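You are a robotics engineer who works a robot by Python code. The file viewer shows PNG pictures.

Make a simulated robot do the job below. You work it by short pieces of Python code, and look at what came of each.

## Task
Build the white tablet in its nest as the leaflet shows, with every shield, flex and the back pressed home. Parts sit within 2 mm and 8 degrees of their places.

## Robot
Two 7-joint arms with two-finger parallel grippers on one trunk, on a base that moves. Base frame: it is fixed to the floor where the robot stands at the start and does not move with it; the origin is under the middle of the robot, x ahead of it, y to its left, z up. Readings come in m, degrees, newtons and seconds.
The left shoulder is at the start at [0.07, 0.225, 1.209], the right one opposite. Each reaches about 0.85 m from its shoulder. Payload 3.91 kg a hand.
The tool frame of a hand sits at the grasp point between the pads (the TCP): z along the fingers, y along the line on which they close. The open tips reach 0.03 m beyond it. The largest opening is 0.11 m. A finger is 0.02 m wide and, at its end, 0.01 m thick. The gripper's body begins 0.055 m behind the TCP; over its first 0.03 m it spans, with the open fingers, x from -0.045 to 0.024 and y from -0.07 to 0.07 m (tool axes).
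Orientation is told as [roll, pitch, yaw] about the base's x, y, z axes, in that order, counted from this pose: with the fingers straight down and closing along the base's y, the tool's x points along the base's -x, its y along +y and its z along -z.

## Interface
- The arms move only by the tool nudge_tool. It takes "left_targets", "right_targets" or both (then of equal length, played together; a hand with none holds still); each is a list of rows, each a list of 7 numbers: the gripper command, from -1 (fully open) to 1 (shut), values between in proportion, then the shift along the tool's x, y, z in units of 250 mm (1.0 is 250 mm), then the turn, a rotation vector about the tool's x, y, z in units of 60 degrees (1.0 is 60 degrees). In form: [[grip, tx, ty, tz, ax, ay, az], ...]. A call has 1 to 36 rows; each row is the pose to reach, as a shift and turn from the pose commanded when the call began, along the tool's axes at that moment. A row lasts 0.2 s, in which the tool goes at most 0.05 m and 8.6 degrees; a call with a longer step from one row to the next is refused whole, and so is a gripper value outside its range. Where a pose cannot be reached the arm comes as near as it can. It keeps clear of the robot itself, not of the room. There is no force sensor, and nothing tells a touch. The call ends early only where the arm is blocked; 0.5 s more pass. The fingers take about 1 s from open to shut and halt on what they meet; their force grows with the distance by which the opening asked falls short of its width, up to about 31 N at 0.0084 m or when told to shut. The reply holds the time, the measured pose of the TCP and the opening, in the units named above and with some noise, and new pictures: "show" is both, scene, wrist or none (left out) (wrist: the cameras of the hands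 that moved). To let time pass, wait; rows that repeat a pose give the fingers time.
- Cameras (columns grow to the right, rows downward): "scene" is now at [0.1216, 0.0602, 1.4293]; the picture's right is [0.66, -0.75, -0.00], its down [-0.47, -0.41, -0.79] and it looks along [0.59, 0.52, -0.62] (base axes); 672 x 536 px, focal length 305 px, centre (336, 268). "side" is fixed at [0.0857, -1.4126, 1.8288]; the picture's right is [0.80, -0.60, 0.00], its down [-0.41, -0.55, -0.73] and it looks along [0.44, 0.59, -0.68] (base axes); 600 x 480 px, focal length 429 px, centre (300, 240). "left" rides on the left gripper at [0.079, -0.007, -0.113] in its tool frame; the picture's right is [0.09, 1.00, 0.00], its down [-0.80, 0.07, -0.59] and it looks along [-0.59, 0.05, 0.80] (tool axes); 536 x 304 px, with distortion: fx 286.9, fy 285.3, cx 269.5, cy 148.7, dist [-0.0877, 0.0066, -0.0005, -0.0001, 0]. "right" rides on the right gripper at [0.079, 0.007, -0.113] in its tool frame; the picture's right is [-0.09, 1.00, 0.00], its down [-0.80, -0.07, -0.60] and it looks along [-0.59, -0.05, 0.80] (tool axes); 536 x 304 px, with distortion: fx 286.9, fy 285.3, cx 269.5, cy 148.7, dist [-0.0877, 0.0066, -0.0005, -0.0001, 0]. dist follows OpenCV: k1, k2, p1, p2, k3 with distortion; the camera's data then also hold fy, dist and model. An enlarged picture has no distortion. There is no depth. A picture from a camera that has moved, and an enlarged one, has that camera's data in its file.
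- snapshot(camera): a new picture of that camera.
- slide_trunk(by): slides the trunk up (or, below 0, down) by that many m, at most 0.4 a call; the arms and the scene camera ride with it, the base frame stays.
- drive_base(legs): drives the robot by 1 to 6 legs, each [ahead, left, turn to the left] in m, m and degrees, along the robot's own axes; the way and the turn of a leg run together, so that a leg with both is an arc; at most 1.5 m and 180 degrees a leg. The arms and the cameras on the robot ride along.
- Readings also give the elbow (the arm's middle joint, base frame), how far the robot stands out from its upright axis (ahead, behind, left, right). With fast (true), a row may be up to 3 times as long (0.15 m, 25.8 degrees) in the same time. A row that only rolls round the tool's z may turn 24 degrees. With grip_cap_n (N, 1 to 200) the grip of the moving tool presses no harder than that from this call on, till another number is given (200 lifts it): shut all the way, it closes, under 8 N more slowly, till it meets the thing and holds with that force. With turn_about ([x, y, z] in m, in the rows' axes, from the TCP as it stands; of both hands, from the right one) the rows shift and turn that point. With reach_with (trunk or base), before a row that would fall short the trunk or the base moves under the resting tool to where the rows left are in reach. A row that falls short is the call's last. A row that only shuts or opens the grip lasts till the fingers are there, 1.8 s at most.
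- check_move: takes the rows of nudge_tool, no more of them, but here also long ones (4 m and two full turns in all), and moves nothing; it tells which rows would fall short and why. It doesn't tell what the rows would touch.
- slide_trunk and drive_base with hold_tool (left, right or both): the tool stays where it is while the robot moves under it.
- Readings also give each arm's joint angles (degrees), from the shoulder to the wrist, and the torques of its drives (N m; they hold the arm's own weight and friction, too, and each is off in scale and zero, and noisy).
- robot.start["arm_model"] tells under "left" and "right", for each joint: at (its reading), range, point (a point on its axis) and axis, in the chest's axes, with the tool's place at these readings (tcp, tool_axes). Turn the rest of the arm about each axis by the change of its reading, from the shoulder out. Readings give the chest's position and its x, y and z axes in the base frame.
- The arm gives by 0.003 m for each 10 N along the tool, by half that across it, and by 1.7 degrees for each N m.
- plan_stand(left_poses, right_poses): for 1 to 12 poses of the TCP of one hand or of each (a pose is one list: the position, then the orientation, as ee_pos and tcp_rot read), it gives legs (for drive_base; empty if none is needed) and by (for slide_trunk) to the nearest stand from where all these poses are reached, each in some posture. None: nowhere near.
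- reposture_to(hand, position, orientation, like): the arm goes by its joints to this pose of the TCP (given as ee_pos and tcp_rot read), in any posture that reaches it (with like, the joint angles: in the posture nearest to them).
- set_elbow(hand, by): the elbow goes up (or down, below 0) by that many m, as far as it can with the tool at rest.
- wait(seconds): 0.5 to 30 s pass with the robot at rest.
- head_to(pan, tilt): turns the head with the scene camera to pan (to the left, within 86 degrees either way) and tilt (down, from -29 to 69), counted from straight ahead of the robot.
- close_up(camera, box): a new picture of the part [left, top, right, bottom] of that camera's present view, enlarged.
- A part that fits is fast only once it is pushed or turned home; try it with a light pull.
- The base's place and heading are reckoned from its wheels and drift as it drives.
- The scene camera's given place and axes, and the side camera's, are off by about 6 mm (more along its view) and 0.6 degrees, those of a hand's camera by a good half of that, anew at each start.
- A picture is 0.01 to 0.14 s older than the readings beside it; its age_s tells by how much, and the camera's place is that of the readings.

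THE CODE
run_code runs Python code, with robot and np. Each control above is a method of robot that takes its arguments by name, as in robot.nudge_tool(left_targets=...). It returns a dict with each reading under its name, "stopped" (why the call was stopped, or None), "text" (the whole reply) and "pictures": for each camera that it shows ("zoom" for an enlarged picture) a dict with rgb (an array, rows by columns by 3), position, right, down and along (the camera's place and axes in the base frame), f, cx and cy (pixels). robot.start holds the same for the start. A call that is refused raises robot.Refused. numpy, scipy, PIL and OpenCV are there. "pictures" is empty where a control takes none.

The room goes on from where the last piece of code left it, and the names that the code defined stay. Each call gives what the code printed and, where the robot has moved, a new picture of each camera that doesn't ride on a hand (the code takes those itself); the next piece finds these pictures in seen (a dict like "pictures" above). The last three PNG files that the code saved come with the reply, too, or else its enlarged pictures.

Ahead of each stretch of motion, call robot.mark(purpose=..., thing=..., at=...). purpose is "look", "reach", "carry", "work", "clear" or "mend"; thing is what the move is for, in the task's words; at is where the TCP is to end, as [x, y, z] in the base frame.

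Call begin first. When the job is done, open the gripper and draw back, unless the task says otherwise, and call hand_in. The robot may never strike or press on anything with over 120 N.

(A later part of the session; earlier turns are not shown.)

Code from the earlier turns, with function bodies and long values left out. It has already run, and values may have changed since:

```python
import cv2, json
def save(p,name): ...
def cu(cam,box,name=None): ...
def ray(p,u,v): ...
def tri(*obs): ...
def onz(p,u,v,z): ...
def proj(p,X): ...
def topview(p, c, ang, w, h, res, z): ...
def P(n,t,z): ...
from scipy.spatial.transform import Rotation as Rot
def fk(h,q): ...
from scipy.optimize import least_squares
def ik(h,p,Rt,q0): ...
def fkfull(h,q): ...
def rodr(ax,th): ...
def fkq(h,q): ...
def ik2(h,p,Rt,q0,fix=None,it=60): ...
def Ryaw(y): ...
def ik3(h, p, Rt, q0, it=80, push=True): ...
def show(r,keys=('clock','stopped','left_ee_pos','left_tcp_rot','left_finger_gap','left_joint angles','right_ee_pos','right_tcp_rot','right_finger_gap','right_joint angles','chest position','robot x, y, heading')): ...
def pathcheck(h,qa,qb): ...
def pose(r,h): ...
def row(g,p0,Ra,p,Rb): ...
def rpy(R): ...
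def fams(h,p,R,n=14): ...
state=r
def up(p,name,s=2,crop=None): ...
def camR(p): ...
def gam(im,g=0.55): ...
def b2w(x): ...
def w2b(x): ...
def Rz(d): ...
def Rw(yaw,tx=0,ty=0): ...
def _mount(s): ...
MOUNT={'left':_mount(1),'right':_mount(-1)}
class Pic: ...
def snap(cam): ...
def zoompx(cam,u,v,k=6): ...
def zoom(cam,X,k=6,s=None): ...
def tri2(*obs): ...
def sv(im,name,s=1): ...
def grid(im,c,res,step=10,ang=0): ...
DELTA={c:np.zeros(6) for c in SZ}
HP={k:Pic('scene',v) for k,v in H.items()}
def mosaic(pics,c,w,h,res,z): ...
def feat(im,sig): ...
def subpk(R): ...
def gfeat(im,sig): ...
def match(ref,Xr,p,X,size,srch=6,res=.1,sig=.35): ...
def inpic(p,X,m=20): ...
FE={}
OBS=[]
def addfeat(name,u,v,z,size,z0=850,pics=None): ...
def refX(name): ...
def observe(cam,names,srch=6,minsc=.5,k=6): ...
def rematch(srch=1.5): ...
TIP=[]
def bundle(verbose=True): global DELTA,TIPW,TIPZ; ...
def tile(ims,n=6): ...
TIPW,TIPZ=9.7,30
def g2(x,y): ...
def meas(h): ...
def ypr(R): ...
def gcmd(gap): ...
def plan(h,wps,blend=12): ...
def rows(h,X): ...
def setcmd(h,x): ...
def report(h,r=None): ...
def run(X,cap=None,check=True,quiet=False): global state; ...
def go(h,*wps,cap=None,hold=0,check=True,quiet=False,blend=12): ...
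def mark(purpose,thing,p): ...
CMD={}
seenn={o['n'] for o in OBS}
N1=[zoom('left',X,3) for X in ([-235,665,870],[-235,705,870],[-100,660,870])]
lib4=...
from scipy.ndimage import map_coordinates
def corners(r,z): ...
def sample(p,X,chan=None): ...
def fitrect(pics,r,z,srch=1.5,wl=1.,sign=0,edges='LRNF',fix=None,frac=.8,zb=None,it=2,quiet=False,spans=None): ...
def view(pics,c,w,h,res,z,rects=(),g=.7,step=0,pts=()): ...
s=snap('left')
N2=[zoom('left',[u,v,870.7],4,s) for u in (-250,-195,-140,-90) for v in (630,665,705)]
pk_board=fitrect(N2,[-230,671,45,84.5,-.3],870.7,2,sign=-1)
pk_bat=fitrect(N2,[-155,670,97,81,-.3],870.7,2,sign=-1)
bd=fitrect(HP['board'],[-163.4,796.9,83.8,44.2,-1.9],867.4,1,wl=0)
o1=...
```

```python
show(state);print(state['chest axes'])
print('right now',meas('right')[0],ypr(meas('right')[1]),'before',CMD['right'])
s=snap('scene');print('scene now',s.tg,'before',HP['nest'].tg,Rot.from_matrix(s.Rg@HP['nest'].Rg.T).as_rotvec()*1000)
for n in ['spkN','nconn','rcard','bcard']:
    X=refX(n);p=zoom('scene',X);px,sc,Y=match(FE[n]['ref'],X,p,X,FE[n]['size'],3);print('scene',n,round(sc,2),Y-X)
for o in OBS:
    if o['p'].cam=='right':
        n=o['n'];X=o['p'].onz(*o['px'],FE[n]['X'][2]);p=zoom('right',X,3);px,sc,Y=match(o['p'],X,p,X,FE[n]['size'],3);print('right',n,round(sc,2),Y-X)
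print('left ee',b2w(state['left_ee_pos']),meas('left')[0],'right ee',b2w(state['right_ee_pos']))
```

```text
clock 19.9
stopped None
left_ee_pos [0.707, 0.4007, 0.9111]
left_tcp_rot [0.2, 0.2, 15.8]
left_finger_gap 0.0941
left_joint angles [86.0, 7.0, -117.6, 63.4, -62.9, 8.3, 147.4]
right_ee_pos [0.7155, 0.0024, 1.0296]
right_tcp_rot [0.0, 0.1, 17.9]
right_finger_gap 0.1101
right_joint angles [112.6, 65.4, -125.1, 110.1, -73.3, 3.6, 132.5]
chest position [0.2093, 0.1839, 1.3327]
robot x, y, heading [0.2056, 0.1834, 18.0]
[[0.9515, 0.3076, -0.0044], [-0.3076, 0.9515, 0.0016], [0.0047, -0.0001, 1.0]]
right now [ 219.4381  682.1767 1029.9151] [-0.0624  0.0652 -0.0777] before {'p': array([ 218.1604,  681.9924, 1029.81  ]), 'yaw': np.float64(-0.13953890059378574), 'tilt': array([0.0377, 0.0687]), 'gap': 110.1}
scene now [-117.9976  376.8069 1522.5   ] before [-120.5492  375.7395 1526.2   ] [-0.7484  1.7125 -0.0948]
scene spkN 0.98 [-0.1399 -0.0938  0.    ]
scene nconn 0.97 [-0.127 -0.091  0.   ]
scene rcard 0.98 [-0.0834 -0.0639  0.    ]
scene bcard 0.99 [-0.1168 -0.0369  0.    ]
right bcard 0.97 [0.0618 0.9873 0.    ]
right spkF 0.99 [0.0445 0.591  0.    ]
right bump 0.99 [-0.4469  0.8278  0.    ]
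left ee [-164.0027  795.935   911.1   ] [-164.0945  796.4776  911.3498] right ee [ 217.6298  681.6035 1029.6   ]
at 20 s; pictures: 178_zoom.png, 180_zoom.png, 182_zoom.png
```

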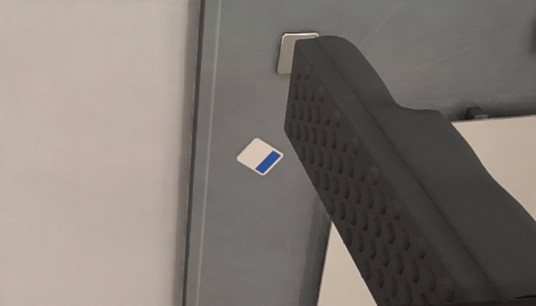

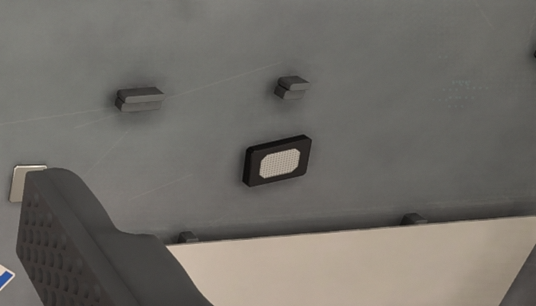

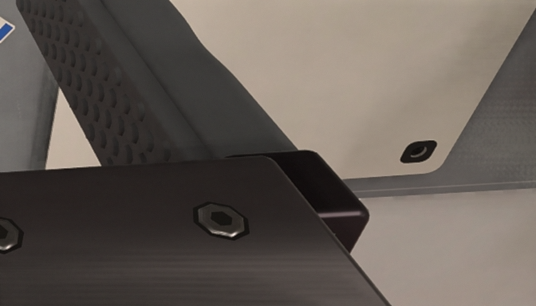

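```python
Xl=FE['bchipL']['X'];Xr=FE['spkF']['X']
p0l=zoom('left',Xl,4);p0r=zoom('right',Xr,4)
for i in range(4):
    state=robot.wait(seconds=0.5)
    for h,p0,X,n in (('left',p0l,Xl,'bchipL'),('right',p0r,Xr,'spkF')):
        p=zoom(h,X,4);px,sc,Y=match(p0,X,p,X,FE[n]['size'],3);x,R=p.tool()
        print(h,x.round(2),ypr(R).round(2),'img d',(Y-X)[:2].round(2),'ee',b2w(state[h+'_ee_pos']).round(1),state[h+'_tcp_rot'],state[h+'_joint angles'],state[h+'_joint torques'])
```

```text
left [-163.73  796.75  911.37] [-1.99 -0.31 -0.03] img d [0.23 0.03] ee [-163.6  796.2  911.2] [0.1, 0.1, 15.8] [86.0, 7.0, -117.6, 63.5, -62.9, 8.2, 147.5] [18.64, 0.75, 4.35, -0.74, -0.2, -0.11, 0.08]
right [ 219.84  682.5  1029.57] [-0.08  0.03 -0.05] img d [ 0.35 -0.03] ee [ 218.1  682.  1029.3] [0.0, 0.2, 17.9] [112.6, 65.3, -125.2, 110.0, -73.2, 3.7, 132.4] [11.08, -3.61, 7.18, -0.31, -0.04, -0.08, 0.05]
left [-163.94  796.85  911.5 ] [-1.97 -0.31 -0.05] img d [0.22 0.14] ee [-163.9  796.3  911.3] [0.1, 0.0, 15.8] [86.0, 7.0, -117.6, 63.5, -62.9, 8.2, 147.5] [18.12, 0.11, 4.11, -1.08, -0.25, 0.02, 0.07]
right [ 219.72  682.45 1029.68] [-0.07  0.05 -0.05] img d [0.34 0.05] ee [ 217.8  682.  1029.4] [0.0, 0.2, 17.9] [112.6, 65.3, -125.2, 110.0, -73.2, 3.6, 132.4] [11.3, -3.51, 7.16, -0.66, -0.01, -0.04, 0.02]
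left [-163.97  796.75  911.49] [-1.97 -0.31 -0.04] img d [0.21 0.11] ee [-163.9  796.2  911.3] [0.1, 0.0, 15.8] [86.0, 7.0, -117.6, 63.5, -62.9, 8.2, 147.5] [17.82, -0.07, 4.32, -1.06, -0.24, -0.02, 0.05]
right [ 219.6   682.38 1029.68] [-0.07  0.05 -0.05] img d [ 0.25 -0.03] ee [ 217.8  681.9 1029.4] [0.0, 0.2, 17.9] [112.6, 65.3, -125.2, 110.0, -73.2, 3.6, 132.4] [11.47, -3.37, 7.01, -0.71, -0.02, -0.03, 0.01]
left [-163.97  796.74  911.49] [-1.97 -0.3  -0.04] img d [0.18 0.13] ee [-163.9  796.2  911.3] [0.1, 0.0, 15.8] [86.0, 7.0, -117.6, 63.5, -62.9, 8.2, 147.5] [18.14, -0.03, 4.31, -0.93, -0.24, -0.03, 0.03]
right [ 219.6   682.39 1029.68] [-0.07  0.05 -0.06] img d [ 0.23 -0.02] ee [ 217.8  681.9 1029.4] [0.0, 0.2, 17.9] [112.6, 65.3, -125.2, 110.0, -73.2, 3.6, 132.4] [11.33, -3.4, 7.12, -0.56, -0.01, -0.03, 0.03]
at 22 s; pictures: scene, side, 202_zoom.png, 205_zoom.png, 207_zoom.png
```

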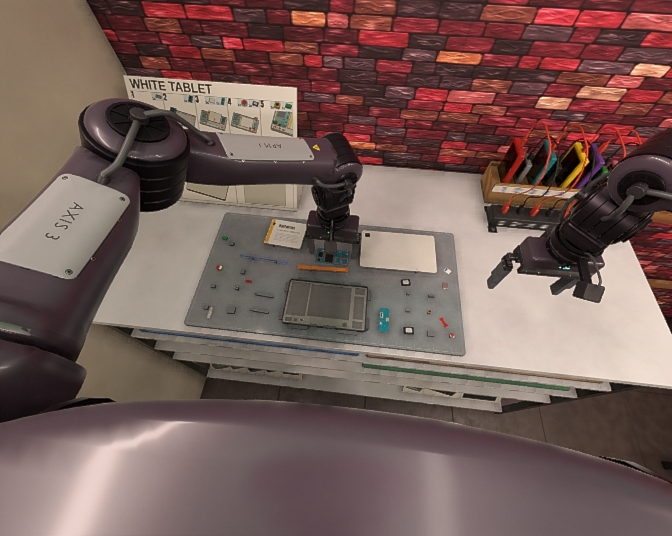

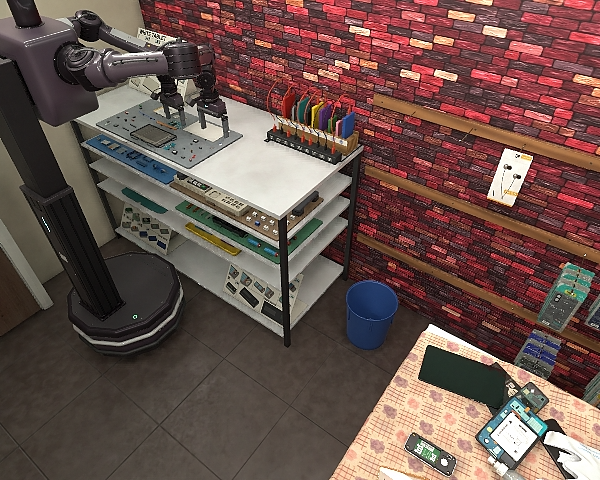

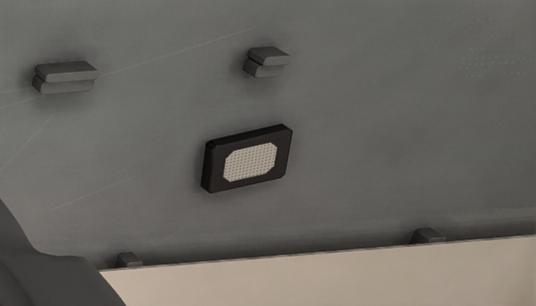

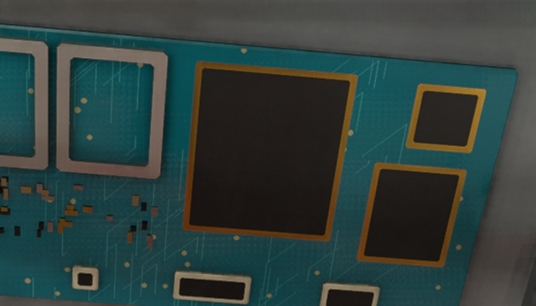

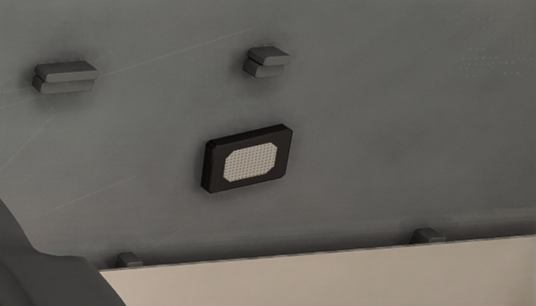

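```python
lib5=r'''
ERR={}
def _key(s): return (s.cam,)+tuple(np.round(s.tg,2))
def _base(s,E=None):
    if s.cam not in MOUNT: return s.Rg,s.tg
    if not hasattr(s,'key'): s.key=_key(s)
    e=(ERR if E is None else E).get(s.key)
    if e is None: return s.Rg,s.tg
    Rm,tm=MOUNT[s.cam];c=s.tg-s.Rg@Rm.T@tm;Q=rv2m(e[3:]/1000)
    return Q@s.Rg,c+e[:3]+Q@(s.tg-c)
def rv2m(w):
    return cv2.Rodrigues(np.asarray(w,float))[0]
def _pose(s,D=None):
    D=D or DELTA;Rg,tg=_base(s,D.get('E'));d=D[s.cam];return Rg@rv2m(d[3:]/1000),tg+Rg@d[:3]
def _tool(s,D=None):
    Rg,tg=_base(s,(D or DELTA).get('E'));Rm,tm=MOUNT[s.cam];R=Rg@Rm.T;return tg-R@tm,R
Pic.pose=_pose;Pic.tool=_tool
PLANES={}
SE=np.array([.6,.6,.6,1.2,1.2,1.2])
def bundle(verbose=True):
    global DELTA,TIPW,TIPZ
    names=sorted({o['n'] for o in OBS});cams=['scene','left','right'];keys=sorted({_key(o['p']) for o in OBS if o['p'].cam in MOUNT});nk=20+6*len(keys)
    def unp(x):
        D=dict(DELTA);D.update({c:x[6*i:6*i+6] for i,c in enumerate(cams)});D['E']={k:x[20+6*i:26+6*i] for i,k in enumerate(keys)};return D,x[18:20],x[nk:].reshape(-1,3)
    ix={n:i for i,n in enumerate(names)};groups={}
    items=[(FE[n]['ref'],FE[n]['px'],n,.12) for n in names]+[(o['p'],o['px'],o['n'],.08) for o in OBS]
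    for j,(p,px,n,sg) in enumerate(items): groups.setdefault(_key(p),[]).append(j)
    G=[(items[js[0]][0],np.array(js),np.array([ix[items[j][2]] for j in js]),np.array([[(items[j][1][0]-items[j][0].cx)/items[j][0].f,(items[j][1][1]-items[j][0].cy)/items[j][0].fy] for j in js]),np.array([items[j][3] for j in js])) for js in groups.values()]
    def res(x,split=False):
        D,tp,X=unp(x);r=np.zeros((len(items),2))
        for p,js,ii,xy,sg in G:
            R,t=p.pose(D);Y=(X[ii]-t)@R;r[js]=(Y[:,:2]-xy*Y[:,2:])/sg[:,None]
        rt=[]
        for p,px,sx,y in TIP:
            t,R=p.tool(D);Xt=t+R@np.array([sx*tp[0],y,tp[1]]);rt.append((p.proj(Xt,D)[0]-px)/p.f*165/.15)
        if split: return r,np.array(rt)
        pr=[D['scene']/np.array([6,6,9,10,10,10]),D['left']/np.array([3,3,5,6,6,6]),D['right']/np.array([3,3,5,6,6,6]),[(tp[0]-9.7)/.5,(tp[1]-30)/.5]]+[e/SE for e in D['E'].values()]
        for g in PLANES.values():
            z=np.array([X[ix[n],2] for n in g if n in ix])
            if len(z)>1: pr.append((z-z.mean())/.08)
        return np.concatenate([r.ravel(),np.ravel(rt)]+pr)
    x0=np.r_[np.concatenate([DELTA[c] for c in cams]),TIPW,TIPZ,np.concatenate([ERR.get(k,np.zeros(6)) for k in keys]),np.concatenate([FE[n]['X'] for n in names])]
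    s=least_squares(res,x0,loss='soft_l1',f_scale=2,max_nfev=30)
    D,tp,X=unp(s.x);TIPW,TIPZ=tp;ERR.update(D.pop('E'));DELTA=D
    sd=np.sqrt(np.diag(np.linalg.inv(s.jac.T@s.jac)))
    for n,x in zip(names,X): FE[n]['X']=x
    r,rt=res(s.x,True)
    if verbose:
        for i,c in enumerate(cams): print(c,DELTA[c].round(2),'sd',sd[6*i:6*i+6].round(2))
        for k in keys: print('stop',k[0],np.round(k[1:]),ERR[k].round(2))
        print('tip',tp.round(2),'rms',np.sqrt(np.mean(np.square(r))).round(2),'worst',[(it[2],it[0].cam,np.round(e,1)) for it,e in zip(items,r) if np.linalg.norm(e)>3],'tips',np.round(rt,1).ravel())
        for i,n in enumerate(names): print(n,X[i].round(2),sd[nk+3*i:nk+3+3*i].round(2))
'''
exec(lib5)
PLANES={'plate':['nribF','nribN','nribR','nribR2','nround','nsq','ngreen'],'bchip':['bchipS','bchipL'],'bconn':['bconn1','bconn2','bconn4'],'oflex':['oflexL','oflexR']}
o1=observe('left',['bchipS','bconn1','bconn2','bconn4','bslots','bchipL','oflexL','oflexR','yflex'],srch=3,k=4)
o1=observe('right',['bcard','spkF','bump'],srch=5,k=4)
bundle(False);rematch();bundle()
```

```text
left bchipS sc 0.95 d [-0.   0.1] 
left bconn1 sc 0.95 d [0.21 0.08] 
left bconn2 sc 0.94 d [0.17 0.08] 
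left bconn4 sc 0.95 d [0.17 0.11] 
left bslots sc 0.89 d [0.17 0.1 ] 
left bchipL sc 0.95 d [0.16 0.11] 
left oflexL sc 0.83 d [-0.19  0.22] 
left oflexR sc 0.87 d [0.18 0.13] 
left yflex sc 0.93 d [ 0.24 -0.19] 
right bcard sc 0.92 d [0.19 0.91] 
right spkF sc 0.97 d [0.34 0.42] 
right bump sc 0.91 d [-0.2   0.83] 
scene [ 1.39 -6.64 -1.75  8.6   8.26 -5.29] sd [1.83 2.01 1.26 2.76 2.33 0.93]
left [ 1.81 -1.16  5.07  1.42  0.83 -4.81] sd [0.34 0.51 0.45 2.61 1.88 1.  ]
right [ 1.73 -0.46  2.51 -1.75  1.82 -1.34] sd [0.95 0.6  0.46 3.25 5.26 1.19]
stop left [-476.  623. 1143.] [-0.2  -0.51 -0.09 -0.27 -0.17 -0.59]
stop left [-229.  587. 1078.] [-0.62 -0.49 -0.24 -0.37  0.77 -0.98]
stop left [-159.  717. 1024.] [0.7  0.1  0.03 0.06 0.2  0.14]
stop left [-159.  717. 1024.] [ 0.5  -0.04  0.05  0.42 -0.23  0.2 ]
stop right [ 211.  603. 1143.] [ 0.03  0.74  0.22  0.69 -0.06  0.42]
stop right [ 213.  603. 1143.] [-0.37  0.18 -0.02 -0.48  0.32 -0.81]
tip [ 9.56 29.94] rms 0.26 worst [] tips [ 0.1  0.   0.1  2.  -0.3 -0.5  0.2 -0.7 -0.2  0.1 -0.   0.1 -0.5  0.2  0.6 -0.8]
bcard [127.72 788.83 862.8 ] [0.7  1.24 2.04]
bchipL [-172.48  790.87  866.95] [0.39 0.47 0.77]
bchipS [-197.71  783.55  866.95] [0.38 0.45 0.76]
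bconn1 [-187.77  813.92  867.99] [0.4  0.61 0.96]
bconn2 [-165.72  813.65  868.  ] [0.4  0.61 0.96]
bconn4 [-128.65  811.13  868.  ] [0.43 0.6  0.95]
bslots [-140.86  784.33  868.21] [0.42 0.54 0.97]
bump [-78.7  871.2  871.11] [0.47 1.8  2.47]
camring [-379.69  679.86  877.01] [0.56 0.51 0.96]
coaxR [-276.06  761.91  873.41] [0.38 0.41 0.72]
nribF [-206.57  709.73  870.21] [0.38 0.46 0.83]
nribN [-206.84  628.65  870.2 ] [0.41 0.37 0.83]
nribR [-99.89 692.54 870.2 ] [0.48 0.43 0.83]
nribR2 [-99.86 629.89 870.2 ] [0.52 0.38 0.83]
oflexL [-242.99  754.19  873.61] [0.37 0.4  0.72]
oflexR [-124.2   757.61  873.61] [0.43 0.42 0.72]
rcard [-438.21  730.35  873.65] [0.49 0.49 0.83]
spkF [ 21.62 742.45 867.17] [0.58 0.99 1.8 ]
yflex [-181.13  860.13  868.39] [0.4  0.58 0.84]
at 22 s; pictures: 220_zoom.png, 221_zoom.png, 222_zoom.png
```

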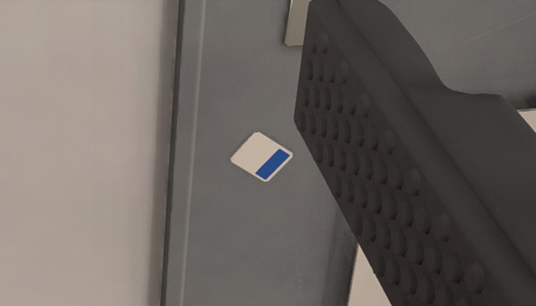

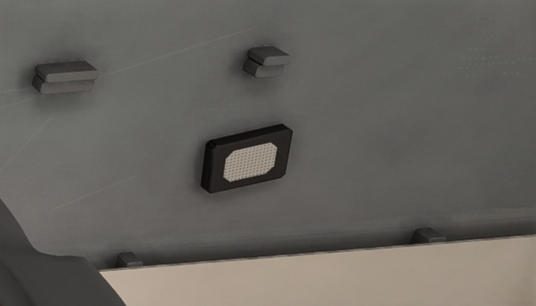

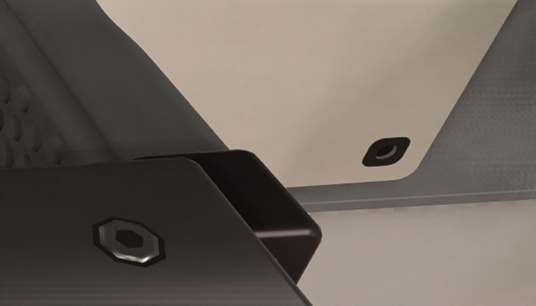

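```python
s=snap('left');B1=[zoom('left',[u,796,867],3.5,s) for u in (-185,-142)]
bd=fitrect(B1,[-164.2,796.4,83.9,44.1,-1.85],866.9,1.2,wl=0)
sv(view(B1,(-195,782),30,20,.03,866.9,[bd]),'a.png')
x,y=report('left')
def aim(h,p,yaw=None,tilt=(0,0),**kw):
    """waypoint that brings the measured tool to p, from the present command"""
    x,R=meas(h);c=CMD[h];y=ypr(R);y[0]=c['yaw']+(y[0]-c['yaw']+180)%360-180
    d=dict(p=c['p']+np.array(p,float)-x,**kw)
    if yaw is not None: d['yaw']=c['yaw']+yaw-y[0]
    if tilt is not None: d['tilt']=c['tilt']+np.array(tilt)-y[1:]
    return d
w=aim('left',[bd[0],bd[1],895.3],bd[4],gap=90,v=30);print(w)
go('left',w)
o1=observe('left',['bchipS','bconn1','bconn2','bconn4','bslots','bchipL','oflexL','oflexR','yflex'],srch=3,k=4)
bundle(False);report('left');print(state['left_joint torques'],ERR[_key(snap('left'))])
s=snap('left');x,R=s.tool()
T1=[zoom('left',x+R@[0,y_,30],6,s) for y_ in (-43,43)]
sv(np.vstack([gam(p.rgb) for p in T1]),'b.png',2)
```

```text
rect [-164.34  796.36   84.01   44.11   -1.88] res {'F': (17, 0.0), 'L': (10, 0.01), 'N': (15, 0.0), 'R': (10, 0.0)}
left t=21.9 tcp [-163.47  796.7   911.54] ypr [-1.96 -0.29 -0.06] meas-cmd [ 0.83 -1.6  -0.46] [ 0.04 -0.29 -0.06] gap 94.1 q [  86    7 -118   64  -63    8  148] chestz 1.333 
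{'p': array([-165.1778,  797.9539,  895.7575]), 'gap': 90, 'v': 30, 'yaw': np.float64(-1.9195814939186713), 'tilt': array([0.2923, 0.0613])}
left t=23.1 tcp [-164.13  795.45  900.19] ypr [-2.03 -0.05 -0.06] meas-cmd [ 1.05 -2.51  4.44] [-0.11 -0.34 -0.12] gap 89.9 q [  84    6 -118   61  -62    8  146] chestz 1.334 
left bchipS sc 0.95 d [-0.65 -0.12] 
left bconn1 sc 0.94 d [-0.48  0.3 ] 
left bconn2 sc 0.92 d [-0.17  0.28] 
left bconn4 sc 0.93 d [0.34 0.22] 
left bslots sc 0.85 d [ 0.13 -0.18] 
left bchipL sc 0.92 d [-0.31 -0.08] 
left oflexL sc 0.82 d [-1.47 -0.42] 
left oflexR sc 0.86 d [ 0.39 -0.53] 
left yflex sc 0.36 d [-0.4   0.82] DROP
left t=23.1 tcp [-164.07  796.22  898.65] ypr [-1.99 -0.03 -0.08] meas-cmd [ 1.11 -1.73  2.89] [-0.07 -0.32 -0.14] gap 89.9 q [  84    6 -118   61  -62    8  146] chestz 1.334 
[15.71, 0.81, 2.44, -0.79, -0.09, -0.23, 0.05] [ 0.0564  0.7767 -1.5413  0.2964 -0.3677  0.6519]
at 23 s; pictures: scene, side, a.png, b.png
```

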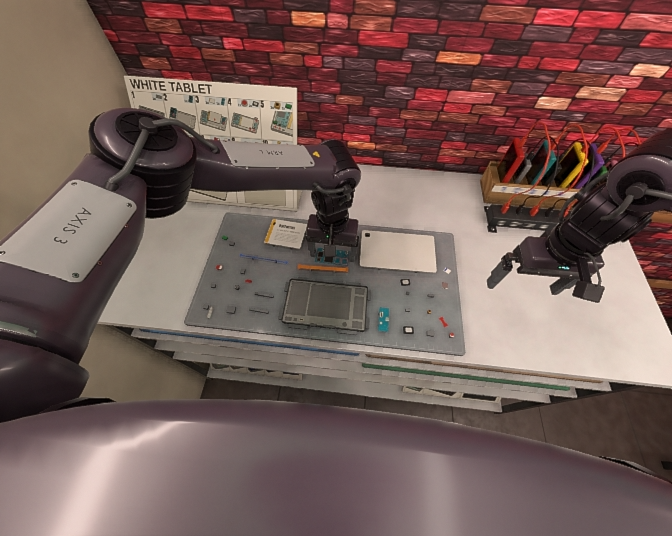

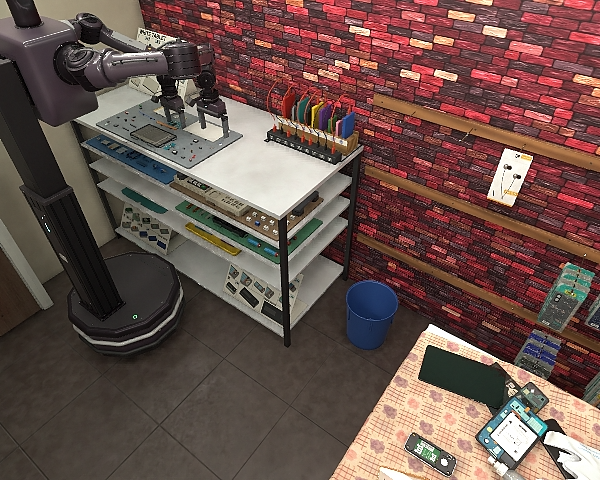

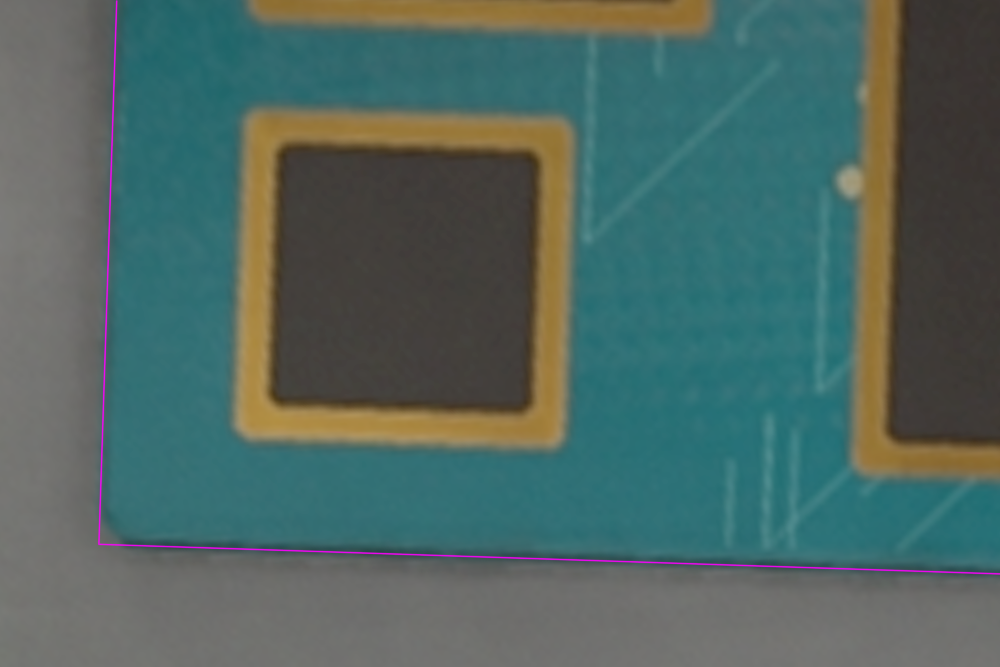

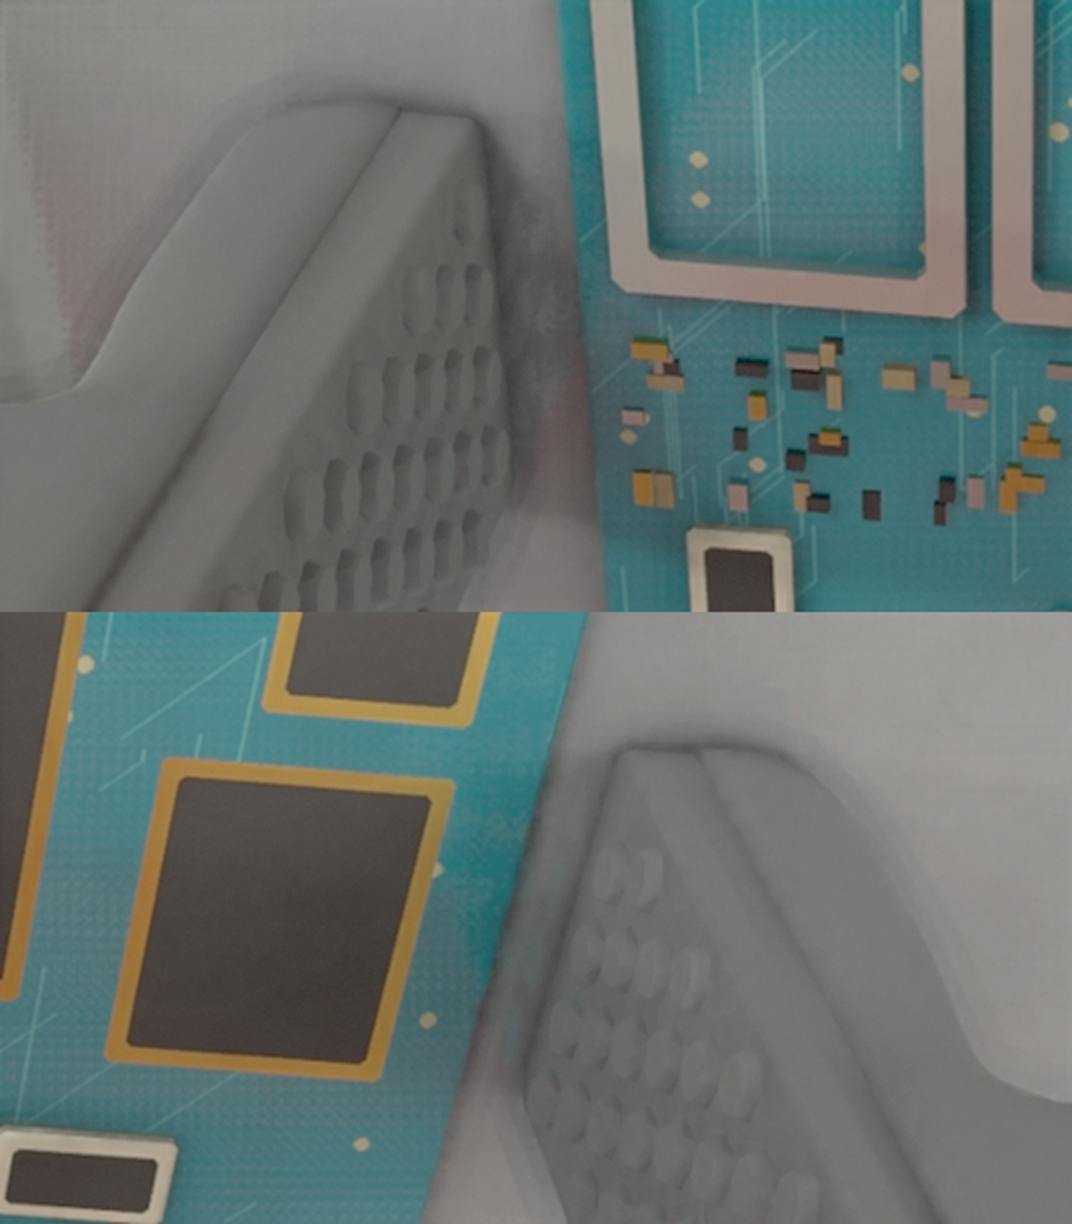

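```python
show(state);print(b2w(state['left_ee_pos']))
rematch();bundle()
report('left')
hz=zoom('scene',[-164,796,870]);sv(gam(hz.rgb),'a.png',2)
sz=zoom('side',[-164,796,870]);sv(gam(sz.rgb),'b.png',2)
```

```text
clock 23.1
stopped None
left_ee_pos [0.7065, 0.4026, 0.8975]
left_tcp_rot [-0.1, 0.0, 15.9]
left_finger_gap 0.0899
left_joint angles [84.2, 6.5, -118.0, 61.4, -61.7, 8.0, 146.4]
right_ee_pos [0.7153, 0.0019, 1.0296]
right_tcp_rot [0.0, 0.1, 17.9]
right_finger_gap 0.1101
right_joint angles [112.5, 65.2, -125.2, 109.8, -73.2, 3.7, 132.4]
chest position [0.2081, 0.1832, 1.3336]
robot x, y, heading [0.2056, 0.1834, 18.0]
[-165.9645  796.0432  897.5   ]
scene [ 0.67 -6.54 -1.57  8.75  9.03 -5.17] sd [1.82 1.99 1.23 2.71 2.32 0.93]
left [ 1.94 -1.23  5.06  1.01  0.13 -4.96] sd [0.34 0.5  0.45 2.57 1.85 1.  ]
right [ 1.72 -0.42  2.51 -1.54  1.88 -1.28] sd [0.95 0.59 0.46 3.18 5.26 1.19]
stop left [-476.  623. 1143.] [-0.07 -0.55 -0.06 -0.37 -0.18 -0.8 ]
stop left [-229.  587. 1078.] [-0.71 -0.6  -0.03 -0.34  0.92 -1.11]
stop left [-160.  716. 1013.] [ 0.06  0.76 -1.51  0.28 -0.36  0.69]
stop left [-159.  717. 1024.] [ 0.62 -0.16  0.42 -0.04  0.3  -0.06]
stop left [-159.  717. 1024.] [ 0.42 -0.3   0.44  0.31 -0.11  0.01]
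stop right [ 211.  603. 1143.] [ 0.02  0.74  0.21  0.69 -0.05  0.39]
stop right [ 213.  603. 1143.] [-0.37  0.18 -0.02 -0.49  0.34 -0.83]
tip [ 9.56 29.94] rms 0.26 worst [] tips [ 0.   0.   0.2  2.  -0.3 -0.5  0.2 -0.7 -0.2  0.1 -0.   0.2 -0.5  0.2  0.7 -0.8]
bcard [127.66 788.9  862.64] [0.68 1.21 1.98]
bchipL [-172.56  790.54  867.47] [0.33 0.44 0.77]
bchipS [-197.77  783.24  867.47] [0.32 0.42 0.76]
bconn1 [-187.81  813.52  868.61] [0.34 0.56 0.92]
bconn2 [-165.79  813.25  868.61] [0.33 0.56 0.92]
bconn4 [-128.77  810.74  868.61] [0.37 0.56 0.92]
bslots [-140.97  783.98  868.75] [0.35 0.5  0.95]
bump [-78.79 871.25 871.03] [0.41 1.78 2.45]
camring [-379.63  679.76  877.33] [0.55 0.5  0.95]
coaxR [-276.05  761.65  873.88] [0.34 0.38 0.71]
nribF [-206.65  709.51  870.69] [0.33 0.43 0.82]
nribN [-206.96  628.51  870.69] [0.37 0.36 0.83]
nribR [-100.08  692.31  870.68] [0.42 0.41 0.82]
nribR2 [-100.1   629.71  870.68] [0.47 0.37 0.83]
oflexL [-243.02  753.93  874.11] [0.33 0.37 0.71]
oflexR [-124.34  757.29  874.11] [0.37 0.39 0.72]
rcard [-438.04  730.21  874.01] [0.47 0.47 0.82]
spkF [ 21.49 742.51 867.  ] [0.54 0.98 1.77]
yflex [-181.17  859.73  868.95] [0.34 0.55 0.84]
left t=23.1 tcp [-164.07  796.2   898.68] ypr [-1.99 -0.03 -0.08] meas-cmd [ 1.11 -1.75  2.93] [-0.07 -0.32 -0.14] gap 89.9 q [  84    6 -118   61  -62    8  146] chestz 1.334
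at 23 s; pictures: a.png, b.png
```

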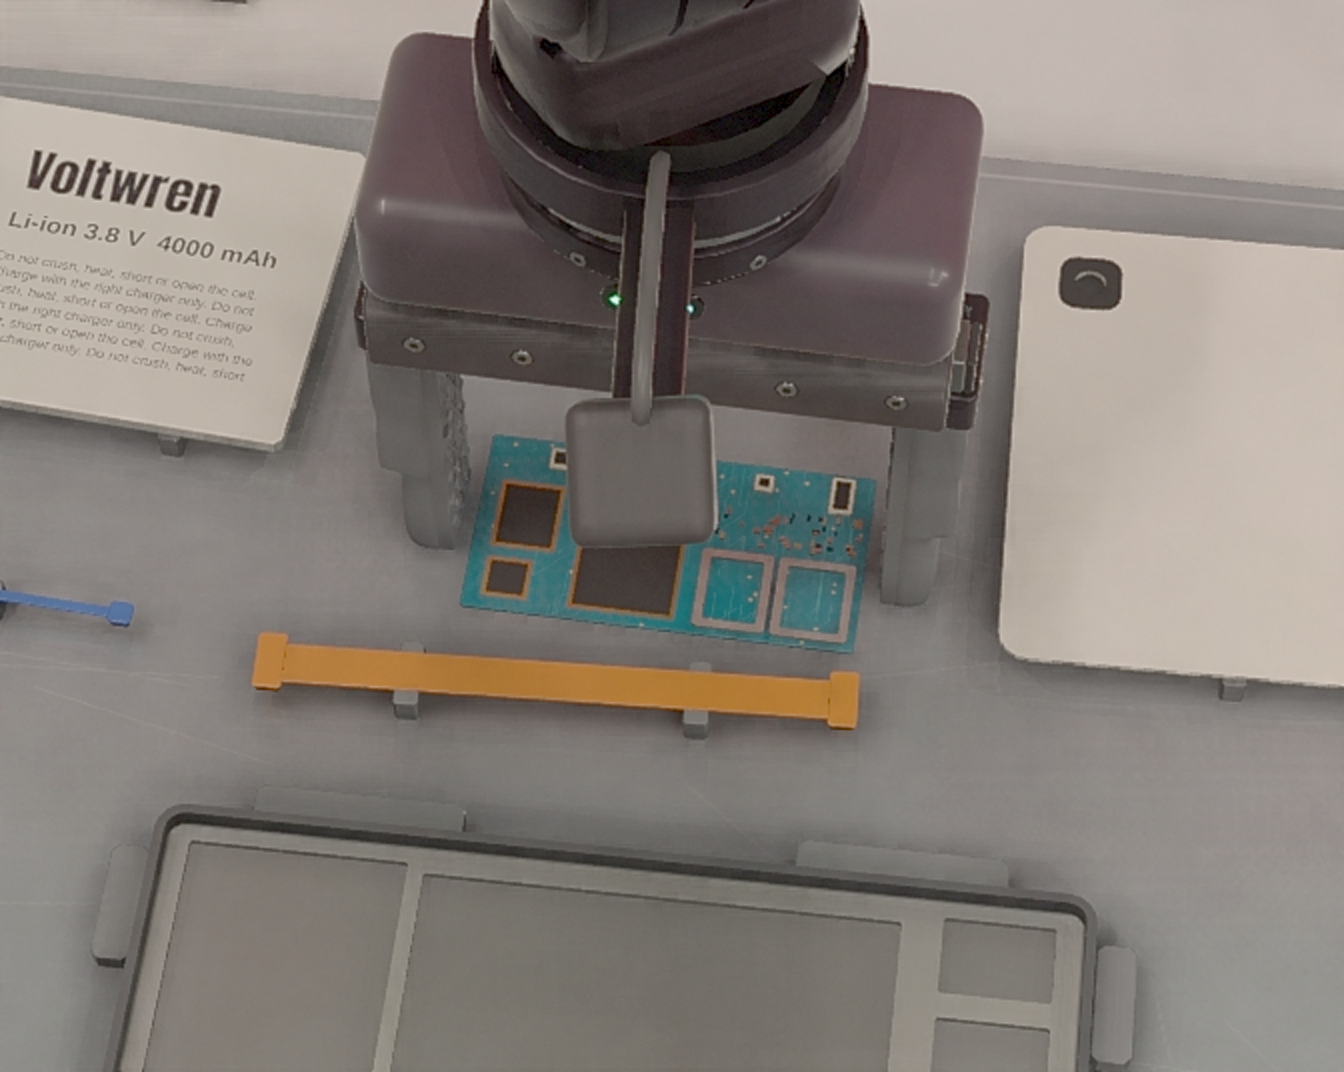

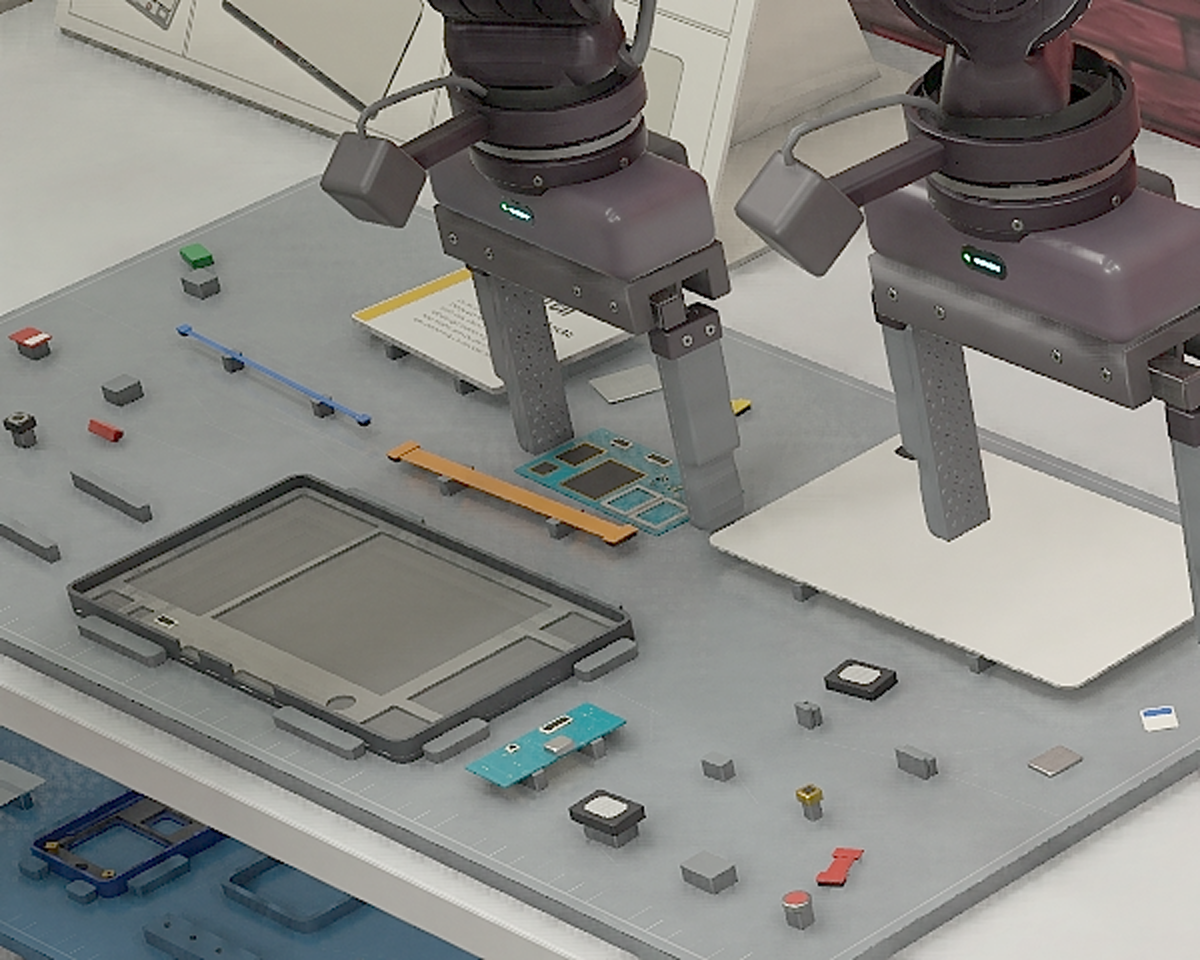

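```python
lib6=r'''
def register(h,names,srch=3,k=4,minsc=.6,keep=False,quiet=False):
    s=snap(h);key=_key(s);ERR.pop(key,None);ob=[]
    for n in names:
        X=FE[n]['X']
        if not inpic(s,X,4): continue
        p=zoom(h,X,k,s);px,sc,Y=match(FE[n]['ref'],refX(n),p,X,FE[n]['size'],srch)
        if sc>minsc: ob.append(dict(n=n,p=p,px=px,sc=sc))
    if not ob: print('no features');return s
    def res(e):
        D=dict(DELTA);D['E']={key:e}
        return np.concatenate([(o['p'].proj(FE[o['n']]['X'],D)[0]-o['px'])/o['p'].f*np.linalg.norm(FE[o['n']]['X']-o['p'].tg)/.07 for o in ob]+[e/SE])
    for it in range(2):
        so=least_squares(res,ERR.get(key,np.zeros(6)),loss='soft_l1',f_scale=1.5);ERR[key]=so.x
        if it==0:
            for o in ob:
                X=FE[o['n']]['X'];px,sc,Y=match(FE[o['n']]['ref'],refX(o['n']),o['p'],X,FE[o['n']]['size'],1.5)
                if sc>.5:o['px']=px
    r=res(so.x)[:-6].reshape(-1,2)*.07;sd=np.sqrt(np.diag(np.linalg.inv(so.jac.T@so.jac)))
    if not quiet: print('reg',so.x.round(2),'sd',sd[:3].round(2),{o['n']:round(float(np.linalg.norm(e)),2) for o,e in zip(ob,r)})
    if keep: OBS.extend(ob)
    return s
'''
exec(lib6)
SE=np.array([.8,.8,.8,1.2,1.2,1.2])
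BF=['bchipS','bconn1','bconn2','bconn4','bslots','bchipL','oflexL','oflexR']
register('left',BF);report('left')
state=robot.wait(seconds=1.0)
register('left',BF);report('left');print(state['left_joint torques'],b2w(state['left_ee_pos']))
sv(gam(T1[0].rgb),'a.png')
```

```text
reg [ 0.06  0.77 -1.53  0.27 -0.32  0.74] sd [0.04 0.05 0.07] {'bchipS': 0.02, 'bconn1': 0.01, 'bconn2': 0.01, 'bconn4': 0.01, 'bslots': 0.01, 'bchipL': 0.01, 'oflexL': 0.03, 'oflexR': 0.02}
left t=23.1 tcp [-164.07  796.21  898.67] ypr [-1.99 -0.03 -0.08] meas-cmd [ 1.11 -1.74  2.91] [-0.07 -0.32 -0.14] gap 89.9 q [  84    6 -118   61  -62    8  146] chestz 1.334 
reg [ 0.06  0.77 -1.54  0.23 -0.3   0.74] sd [0.04 0.05 0.07] {'bchipS': 0.02, 'bconn1': 0.01, 'bconn2': 0.01, 'bconn4': 0.01, 'bslots': 0.0, 'bchipL': 0.01, 'oflexL': 0.03, 'oflexR': 0.02}
left t=24.1 tcp [-164.07  796.22  898.66] ypr [-1.99 -0.03 -0.08] meas-cmd [ 1.11 -1.74  2.9 ] [-0.07 -0.32 -0.14] gap 89.9 q [  84    6 -118   61  -62    8  146] chestz 1.333 
[15.38, 0.71, 2.58, -1.18, -0.1, -0.27, 0.03] [-165.9645  796.0432  897.5   ]
at 24 s; pictures: scene, side, a.png
```

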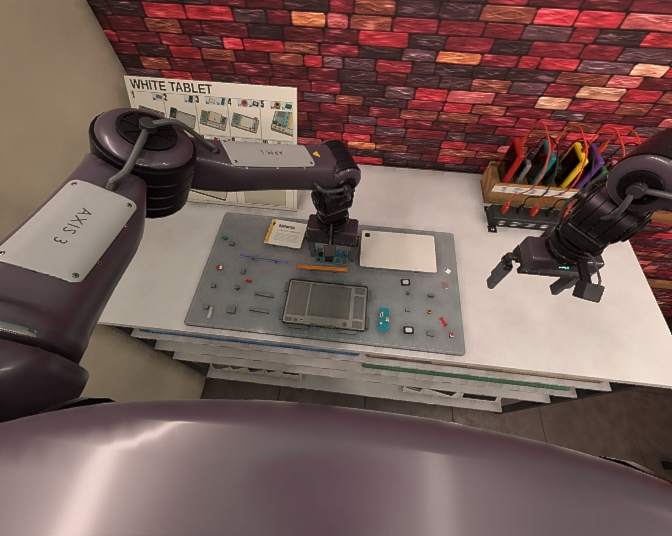

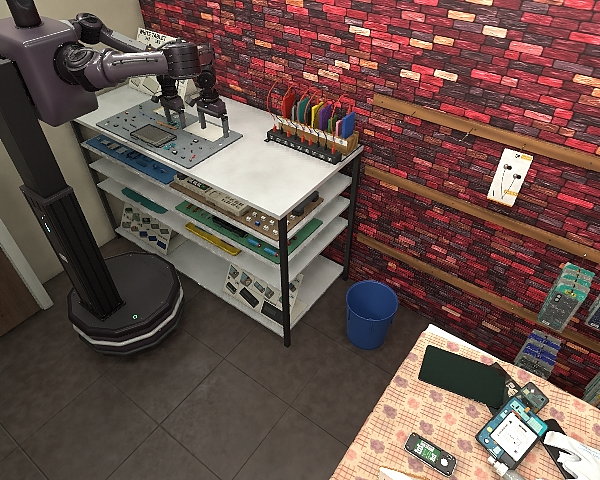

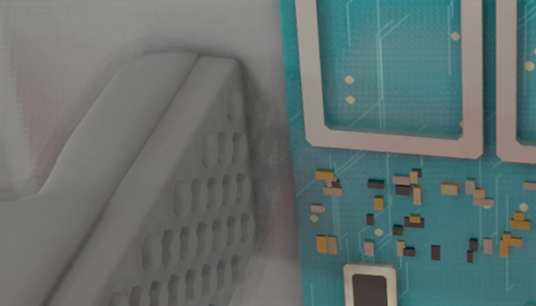

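```python
sz=zoom('side',[-164,796,870])
# coarse shift first
px,sc,Y=match(FE['bchipL']['ref'],refX('bchipL'),sz,FE['bchipL']['X'],(28,31),srch=60,res=.3,sig=.9);print(px,sc,Y-FE['bchipL']['X'])
def fitside(ob):
    def res(d):
        D=dict(DELTA);D['side']=d
        return np.concatenate([(p.proj(X,D)[0]-px)/.3 for p,px,X in ob]+[d/np.array([6,6,9,10,10,10])])
    so=least_squares(res,DELTA['side'],loss='soft_l1');DELTA['side']=so.x;print('side',so.x.round(1),(so.fun[:-6]*.3).round(2))
fitside([(sz,px,FE['bchipL']['X'])])
for it in range(2):
  ob=[]
  for n in ['bchipL','bchipS','bconn2','oflexL','nribF','nribN','nribR','nribR2','rcard']:
    px,sc,Y=match(FE[n]['ref'],refX(n),sz,FE[n]['X'],FE[n]['size'],srch=6,res=.2,sig=.8);print(n,round(sc,2),(Y-FE[n]['X']).round(1))
    if sc>.6: ob.append((sz,px,FE[n]['X']))
  fitside(ob)
x,R=meas('left')
def overlay(p,lines,s=8,c=None,half=(60,45),g=.6):
    c=p.proj(c)[0];x0,y0=int(c[0]-half[0]),int(c[1]-half[1])
    im=cv2.resize(gam(p.rgb,g)[y0:y0+2*half[1],x0:x0+2*half[0]],None,fx=s,fy=s,interpolation=cv2.INTER_CUBIC)
    for L,col in lines:
        q=(p.proj(np.array(L))-[x0,y0]+.5)*s-.5;cv2.polylines(im,[np.round(q*16).astype(np.int32)],False,col,1,cv2.LINE_AA,4)
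    return im
def pad(x,R,y,tz=29.94,w=9.6): return [x+R@np.array(v) for v in ([w,y,10],[w,y,tz],[-w,y,tz],[-w,y,10])]
im=overlay(sz,[(pad(x,R,45),(255,0,255)),(pad(x,R,45,32.2),(0,255,0))],c=x+R@[0,45,25],half=(35,30),s=14)
sv(im,'a.png')
for p,cs,y in ((T1[0],((481,120),(517,500)),-44.95),(T1[1],((616,138),(522,473)),44.95)):
    for u,v in cs:
        o,d=p.ray((u+.5)/2-.5,(v+.5)/2-.5);o=R.T@(o-x);d=R.T@d;print(o+d*(29.94-o[2])/d[2])
```

```text
[300.8559 239.4149] 0.8830805 [5.3812 8.8811 0.    ]
side [-0.7  0.2 -0.3 -0.8 -4.2 -1.3] [-0.  0.]
bchipL 0.86 [-0.1  0.   0. ]
bchipS 0.88 [-0.1  0.3  0. ]
bconn2 0.83 [0.4 0.1 0. ]
oflexL 0.62 [-0.6  0.   0. ]
nribF 0.74 [-0.4 -0.2  0. ]
nribN 0.88 [-0.8 -0.4  0. ]
nribR 0.82 [-0.2 -0.8  0. ]
nribR2 0.87 [-0.3 -1.1  0. ]
rcard 0.9 [-1.4  1.1  0. ]
side [ 5.  -4.   9.  -0.9 -7.3 -4.6] [ 0.06  0.09 -0.23  0.11 -0.19 -0.03  0.27 -0.03  0.07 -0.05 -0.1   0.03  0.12 -0.01  0.05 -0.1  -0.06 -0.01]
bchipL 0.86 [-0.1  0.1  0. ]
bchipS 0.88 [0.  0.2 0. ]
bconn2 0.84 [0.1 0.1 0. ]
oflexL 0.62 [-0.1 -0.1  0. ]
nribF 0.74 [ 0.  -0.1  0. ]
nribN 0.89 [0.  0.1 0. ]
nribR 0.81 [-0.1 -0.   0. ]
nribR2 0.87 [ 0.1 -0.1  0. ]
rcard 0.9 [0. 0. 0.]
side [ 5.  -3.9  9.2 -0.9 -7.3 -4.6] [ 0.05  0.07 -0.23  0.11 -0.18 -0.02  0.26 -0.03  0.07 -0.06 -0.08  0.03  0.11 -0.    0.05 -0.1  -0.06 -0.  ]
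[  9.4115 -45.0266  29.94  ]
[-10.461  -45.0772  29.94  ]
[ 9.3118 44.8033 29.94  ]
[-9.0753 44.9426 29.94  ]
at 24 s; pictures: a.png
```

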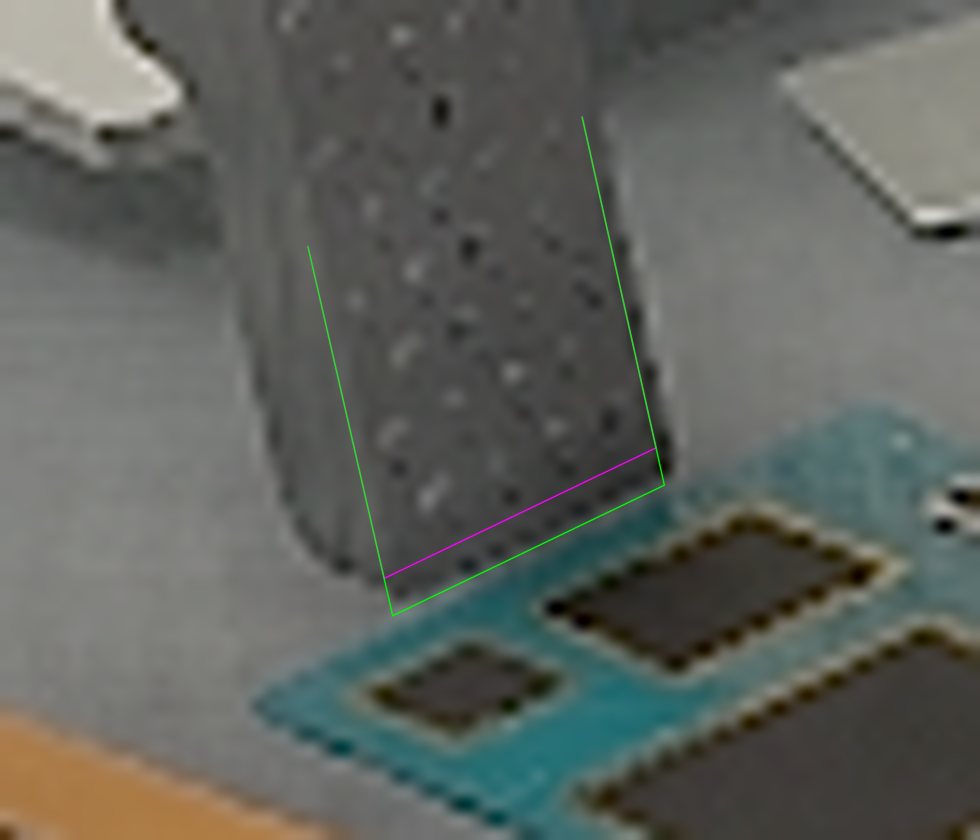

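```python
for p,u0 in ((HP['nest'],-165),(HP['R'],40),(HP['L2'],-380)):
    im=p.top((u0,590),220,4,.1,866.5).astype(float).mean((0,2));im-=cv2.GaussianBlur(im[None],(0,0),15)[0]
    us=u0+(np.arange(len(im))-1100)*.1;im=np.clip(im,-3,15);im[:80]=0;im[-80:]=0
    per=np.arange(9.7,10.3,.002);a=[abs((im*np.exp(2j*np.pi*us/q*3)).sum()) for q in per];print('tick',per[np.argmax(a)])
src=lib5.replace("x[18:20]","x[18:21]").replace("nk=20+","nk=21+").replace("x[20+6*i:26+6*i]","x[21+6*i:27+6*i]").replace("np.array([sx*tp[0],y,tp[1]])","np.array([sx*tp[0],y+np.sign(y)*tp[2],tp[1]])").replace("(tp[1]-30)/.5]","(tp[1]-30)/.5,tp[2]/.7]").replace("TIPW,TIPZ","TIPW,TIPZ,TIPY").replace("        for g in PLANES","        for f in EXTRA: pr.append(np.atleast_1d(f(D,tp,lambda n:X[ix[n]])))\n        for g in PLANES").replace("ERR={}\n","").replace("PLANES={}\n","").replace("SE=np.array([.6,.6,.6,1.2,1.2,1.2])\n","")
exec(src);TIPY=0.
contact1=snap('left')
def _c1(D,tp,X):
    t,R=contact1.tool(D);return ((t+R@[0,0,tp[1]])[2]-(X('bchipS')[2]-.9))/.15
EXTRA=[_c1]
for p,cs,y in ((T1[0],((481,120),),-44.95),(T1[1],((616,138),),44.95)):
    for (u,v) in cs: TIP.append((p,np.array([(u+.5)/2-.5,(v+.5)/2-.5]),1,y))
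bundle();x,y=report('left')
```

```text
tick 9.994000000000097
tick 9.996000000000098
tick 10.020000000000106
scene [ 0.49 -6.52 -3.38  8.7   9.08 -5.55] sd [1.91 2.11 1.67 2.88 2.42 0.95]
left [ 2.05 -1.03  2.83  0.89 -0.03 -5.31] sd [0.36 0.53 0.59 2.76 2.   0.96]
right [ 1.78 -0.05  0.48 -0.73  1.68 -1.47] sd [0.96 0.63 0.66 3.49 5.25 1.2 ]
stop left [-476.  623. 1143.] [ 0.07 -0.69 -0.12 -0.44 -0.18 -0.86]
stop left [-229.  587. 1078.] [-0.65 -0.62 -0.05 -0.29  0.8  -1.06]
stop left [-160.  716. 1013.] [ 0.05  0.68 -1.48  0.24 -0.3   0.77]
stop left [-159.  717. 1024.] [ 0.6  -0.27  0.46  0.01  0.33  0.  ]
stop left [-159.  717. 1024.] [ 0.4  -0.4   0.49  0.36 -0.1   0.06]
stop right [ 211.  603. 1143.] [-0.03  0.94  0.26  0.59 -0.06  0.47]
stop right [ 213.  603. 1143.] [-0.45  0.36  0.02 -0.44  0.27 -0.79]
tip [ 9.65 29.98  0.72] rms 0.24 worst [] tips [ 0.3  0.5  0.3  1.9 -1.2  0.1 -0.5 -0.6 -0.1  0.2 -0.1 -0.  -0.5  0.4  0.7 -1.  -0.4 -0.5  1.6 -0.8]
bcard [127.53 787.89 864.47] [0.73 1.37 2.24]
bchipL [-172.56  789.22  869.6 ] [0.4  0.43 0.71]
bchipS [-197.74  781.91  869.6 ] [0.39 0.42 0.7 ]
bconn1 [-187.81  812.21  870.67] [0.41 0.58 0.93]
bconn2 [-165.81  811.95  870.67] [0.41 0.58 0.93]
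bconn4 [-128.81  809.45  870.67] [0.44 0.57 0.93]
bslots [-141.01  782.7   870.84] [0.42 0.52 0.96]
bump [-78.88 870.22 872.71] [0.48 1.86 2.58]
camring [-379.46  678.52  879.29] [0.61 0.59 0.99]
coaxR [-275.96  760.34  875.94] [0.41 0.42 0.69]
nribF [-206.6   708.24  872.82] [0.4  0.48 0.79]
nribN [-206.9   627.32  872.82] [0.44 0.47 0.79]
nribR [-100.12  691.1   872.82] [0.49 0.46 0.79]
nribR2 [-100.12  628.55  872.81] [0.54 0.47 0.8 ]
oflexL [-242.95  752.63  876.19] [0.4  0.41 0.69]
oflexR [-124.38  756.03  876.2 ] [0.44 0.42 0.7 ]
rcard [-437.85  728.93  875.95] [0.58 0.56 0.87]
spkF [ 21.4  741.5  868.84] [0.59 1.09 1.97]
yflex [-181.18  858.33  871.1 ] [0.41 0.51 0.79]
left t=24.1 tcp [-164.07  796.12  898.71] ypr [-1.98 -0.03 -0.08] meas-cmd [ 1.11 -1.83  2.96] [-0.06 -0.32 -0.14] gap 89.9 q [  84    6 -118   61  -62    8  146] chestz 1.333
at 24 s; pictures: none, as the robot has not moved
```

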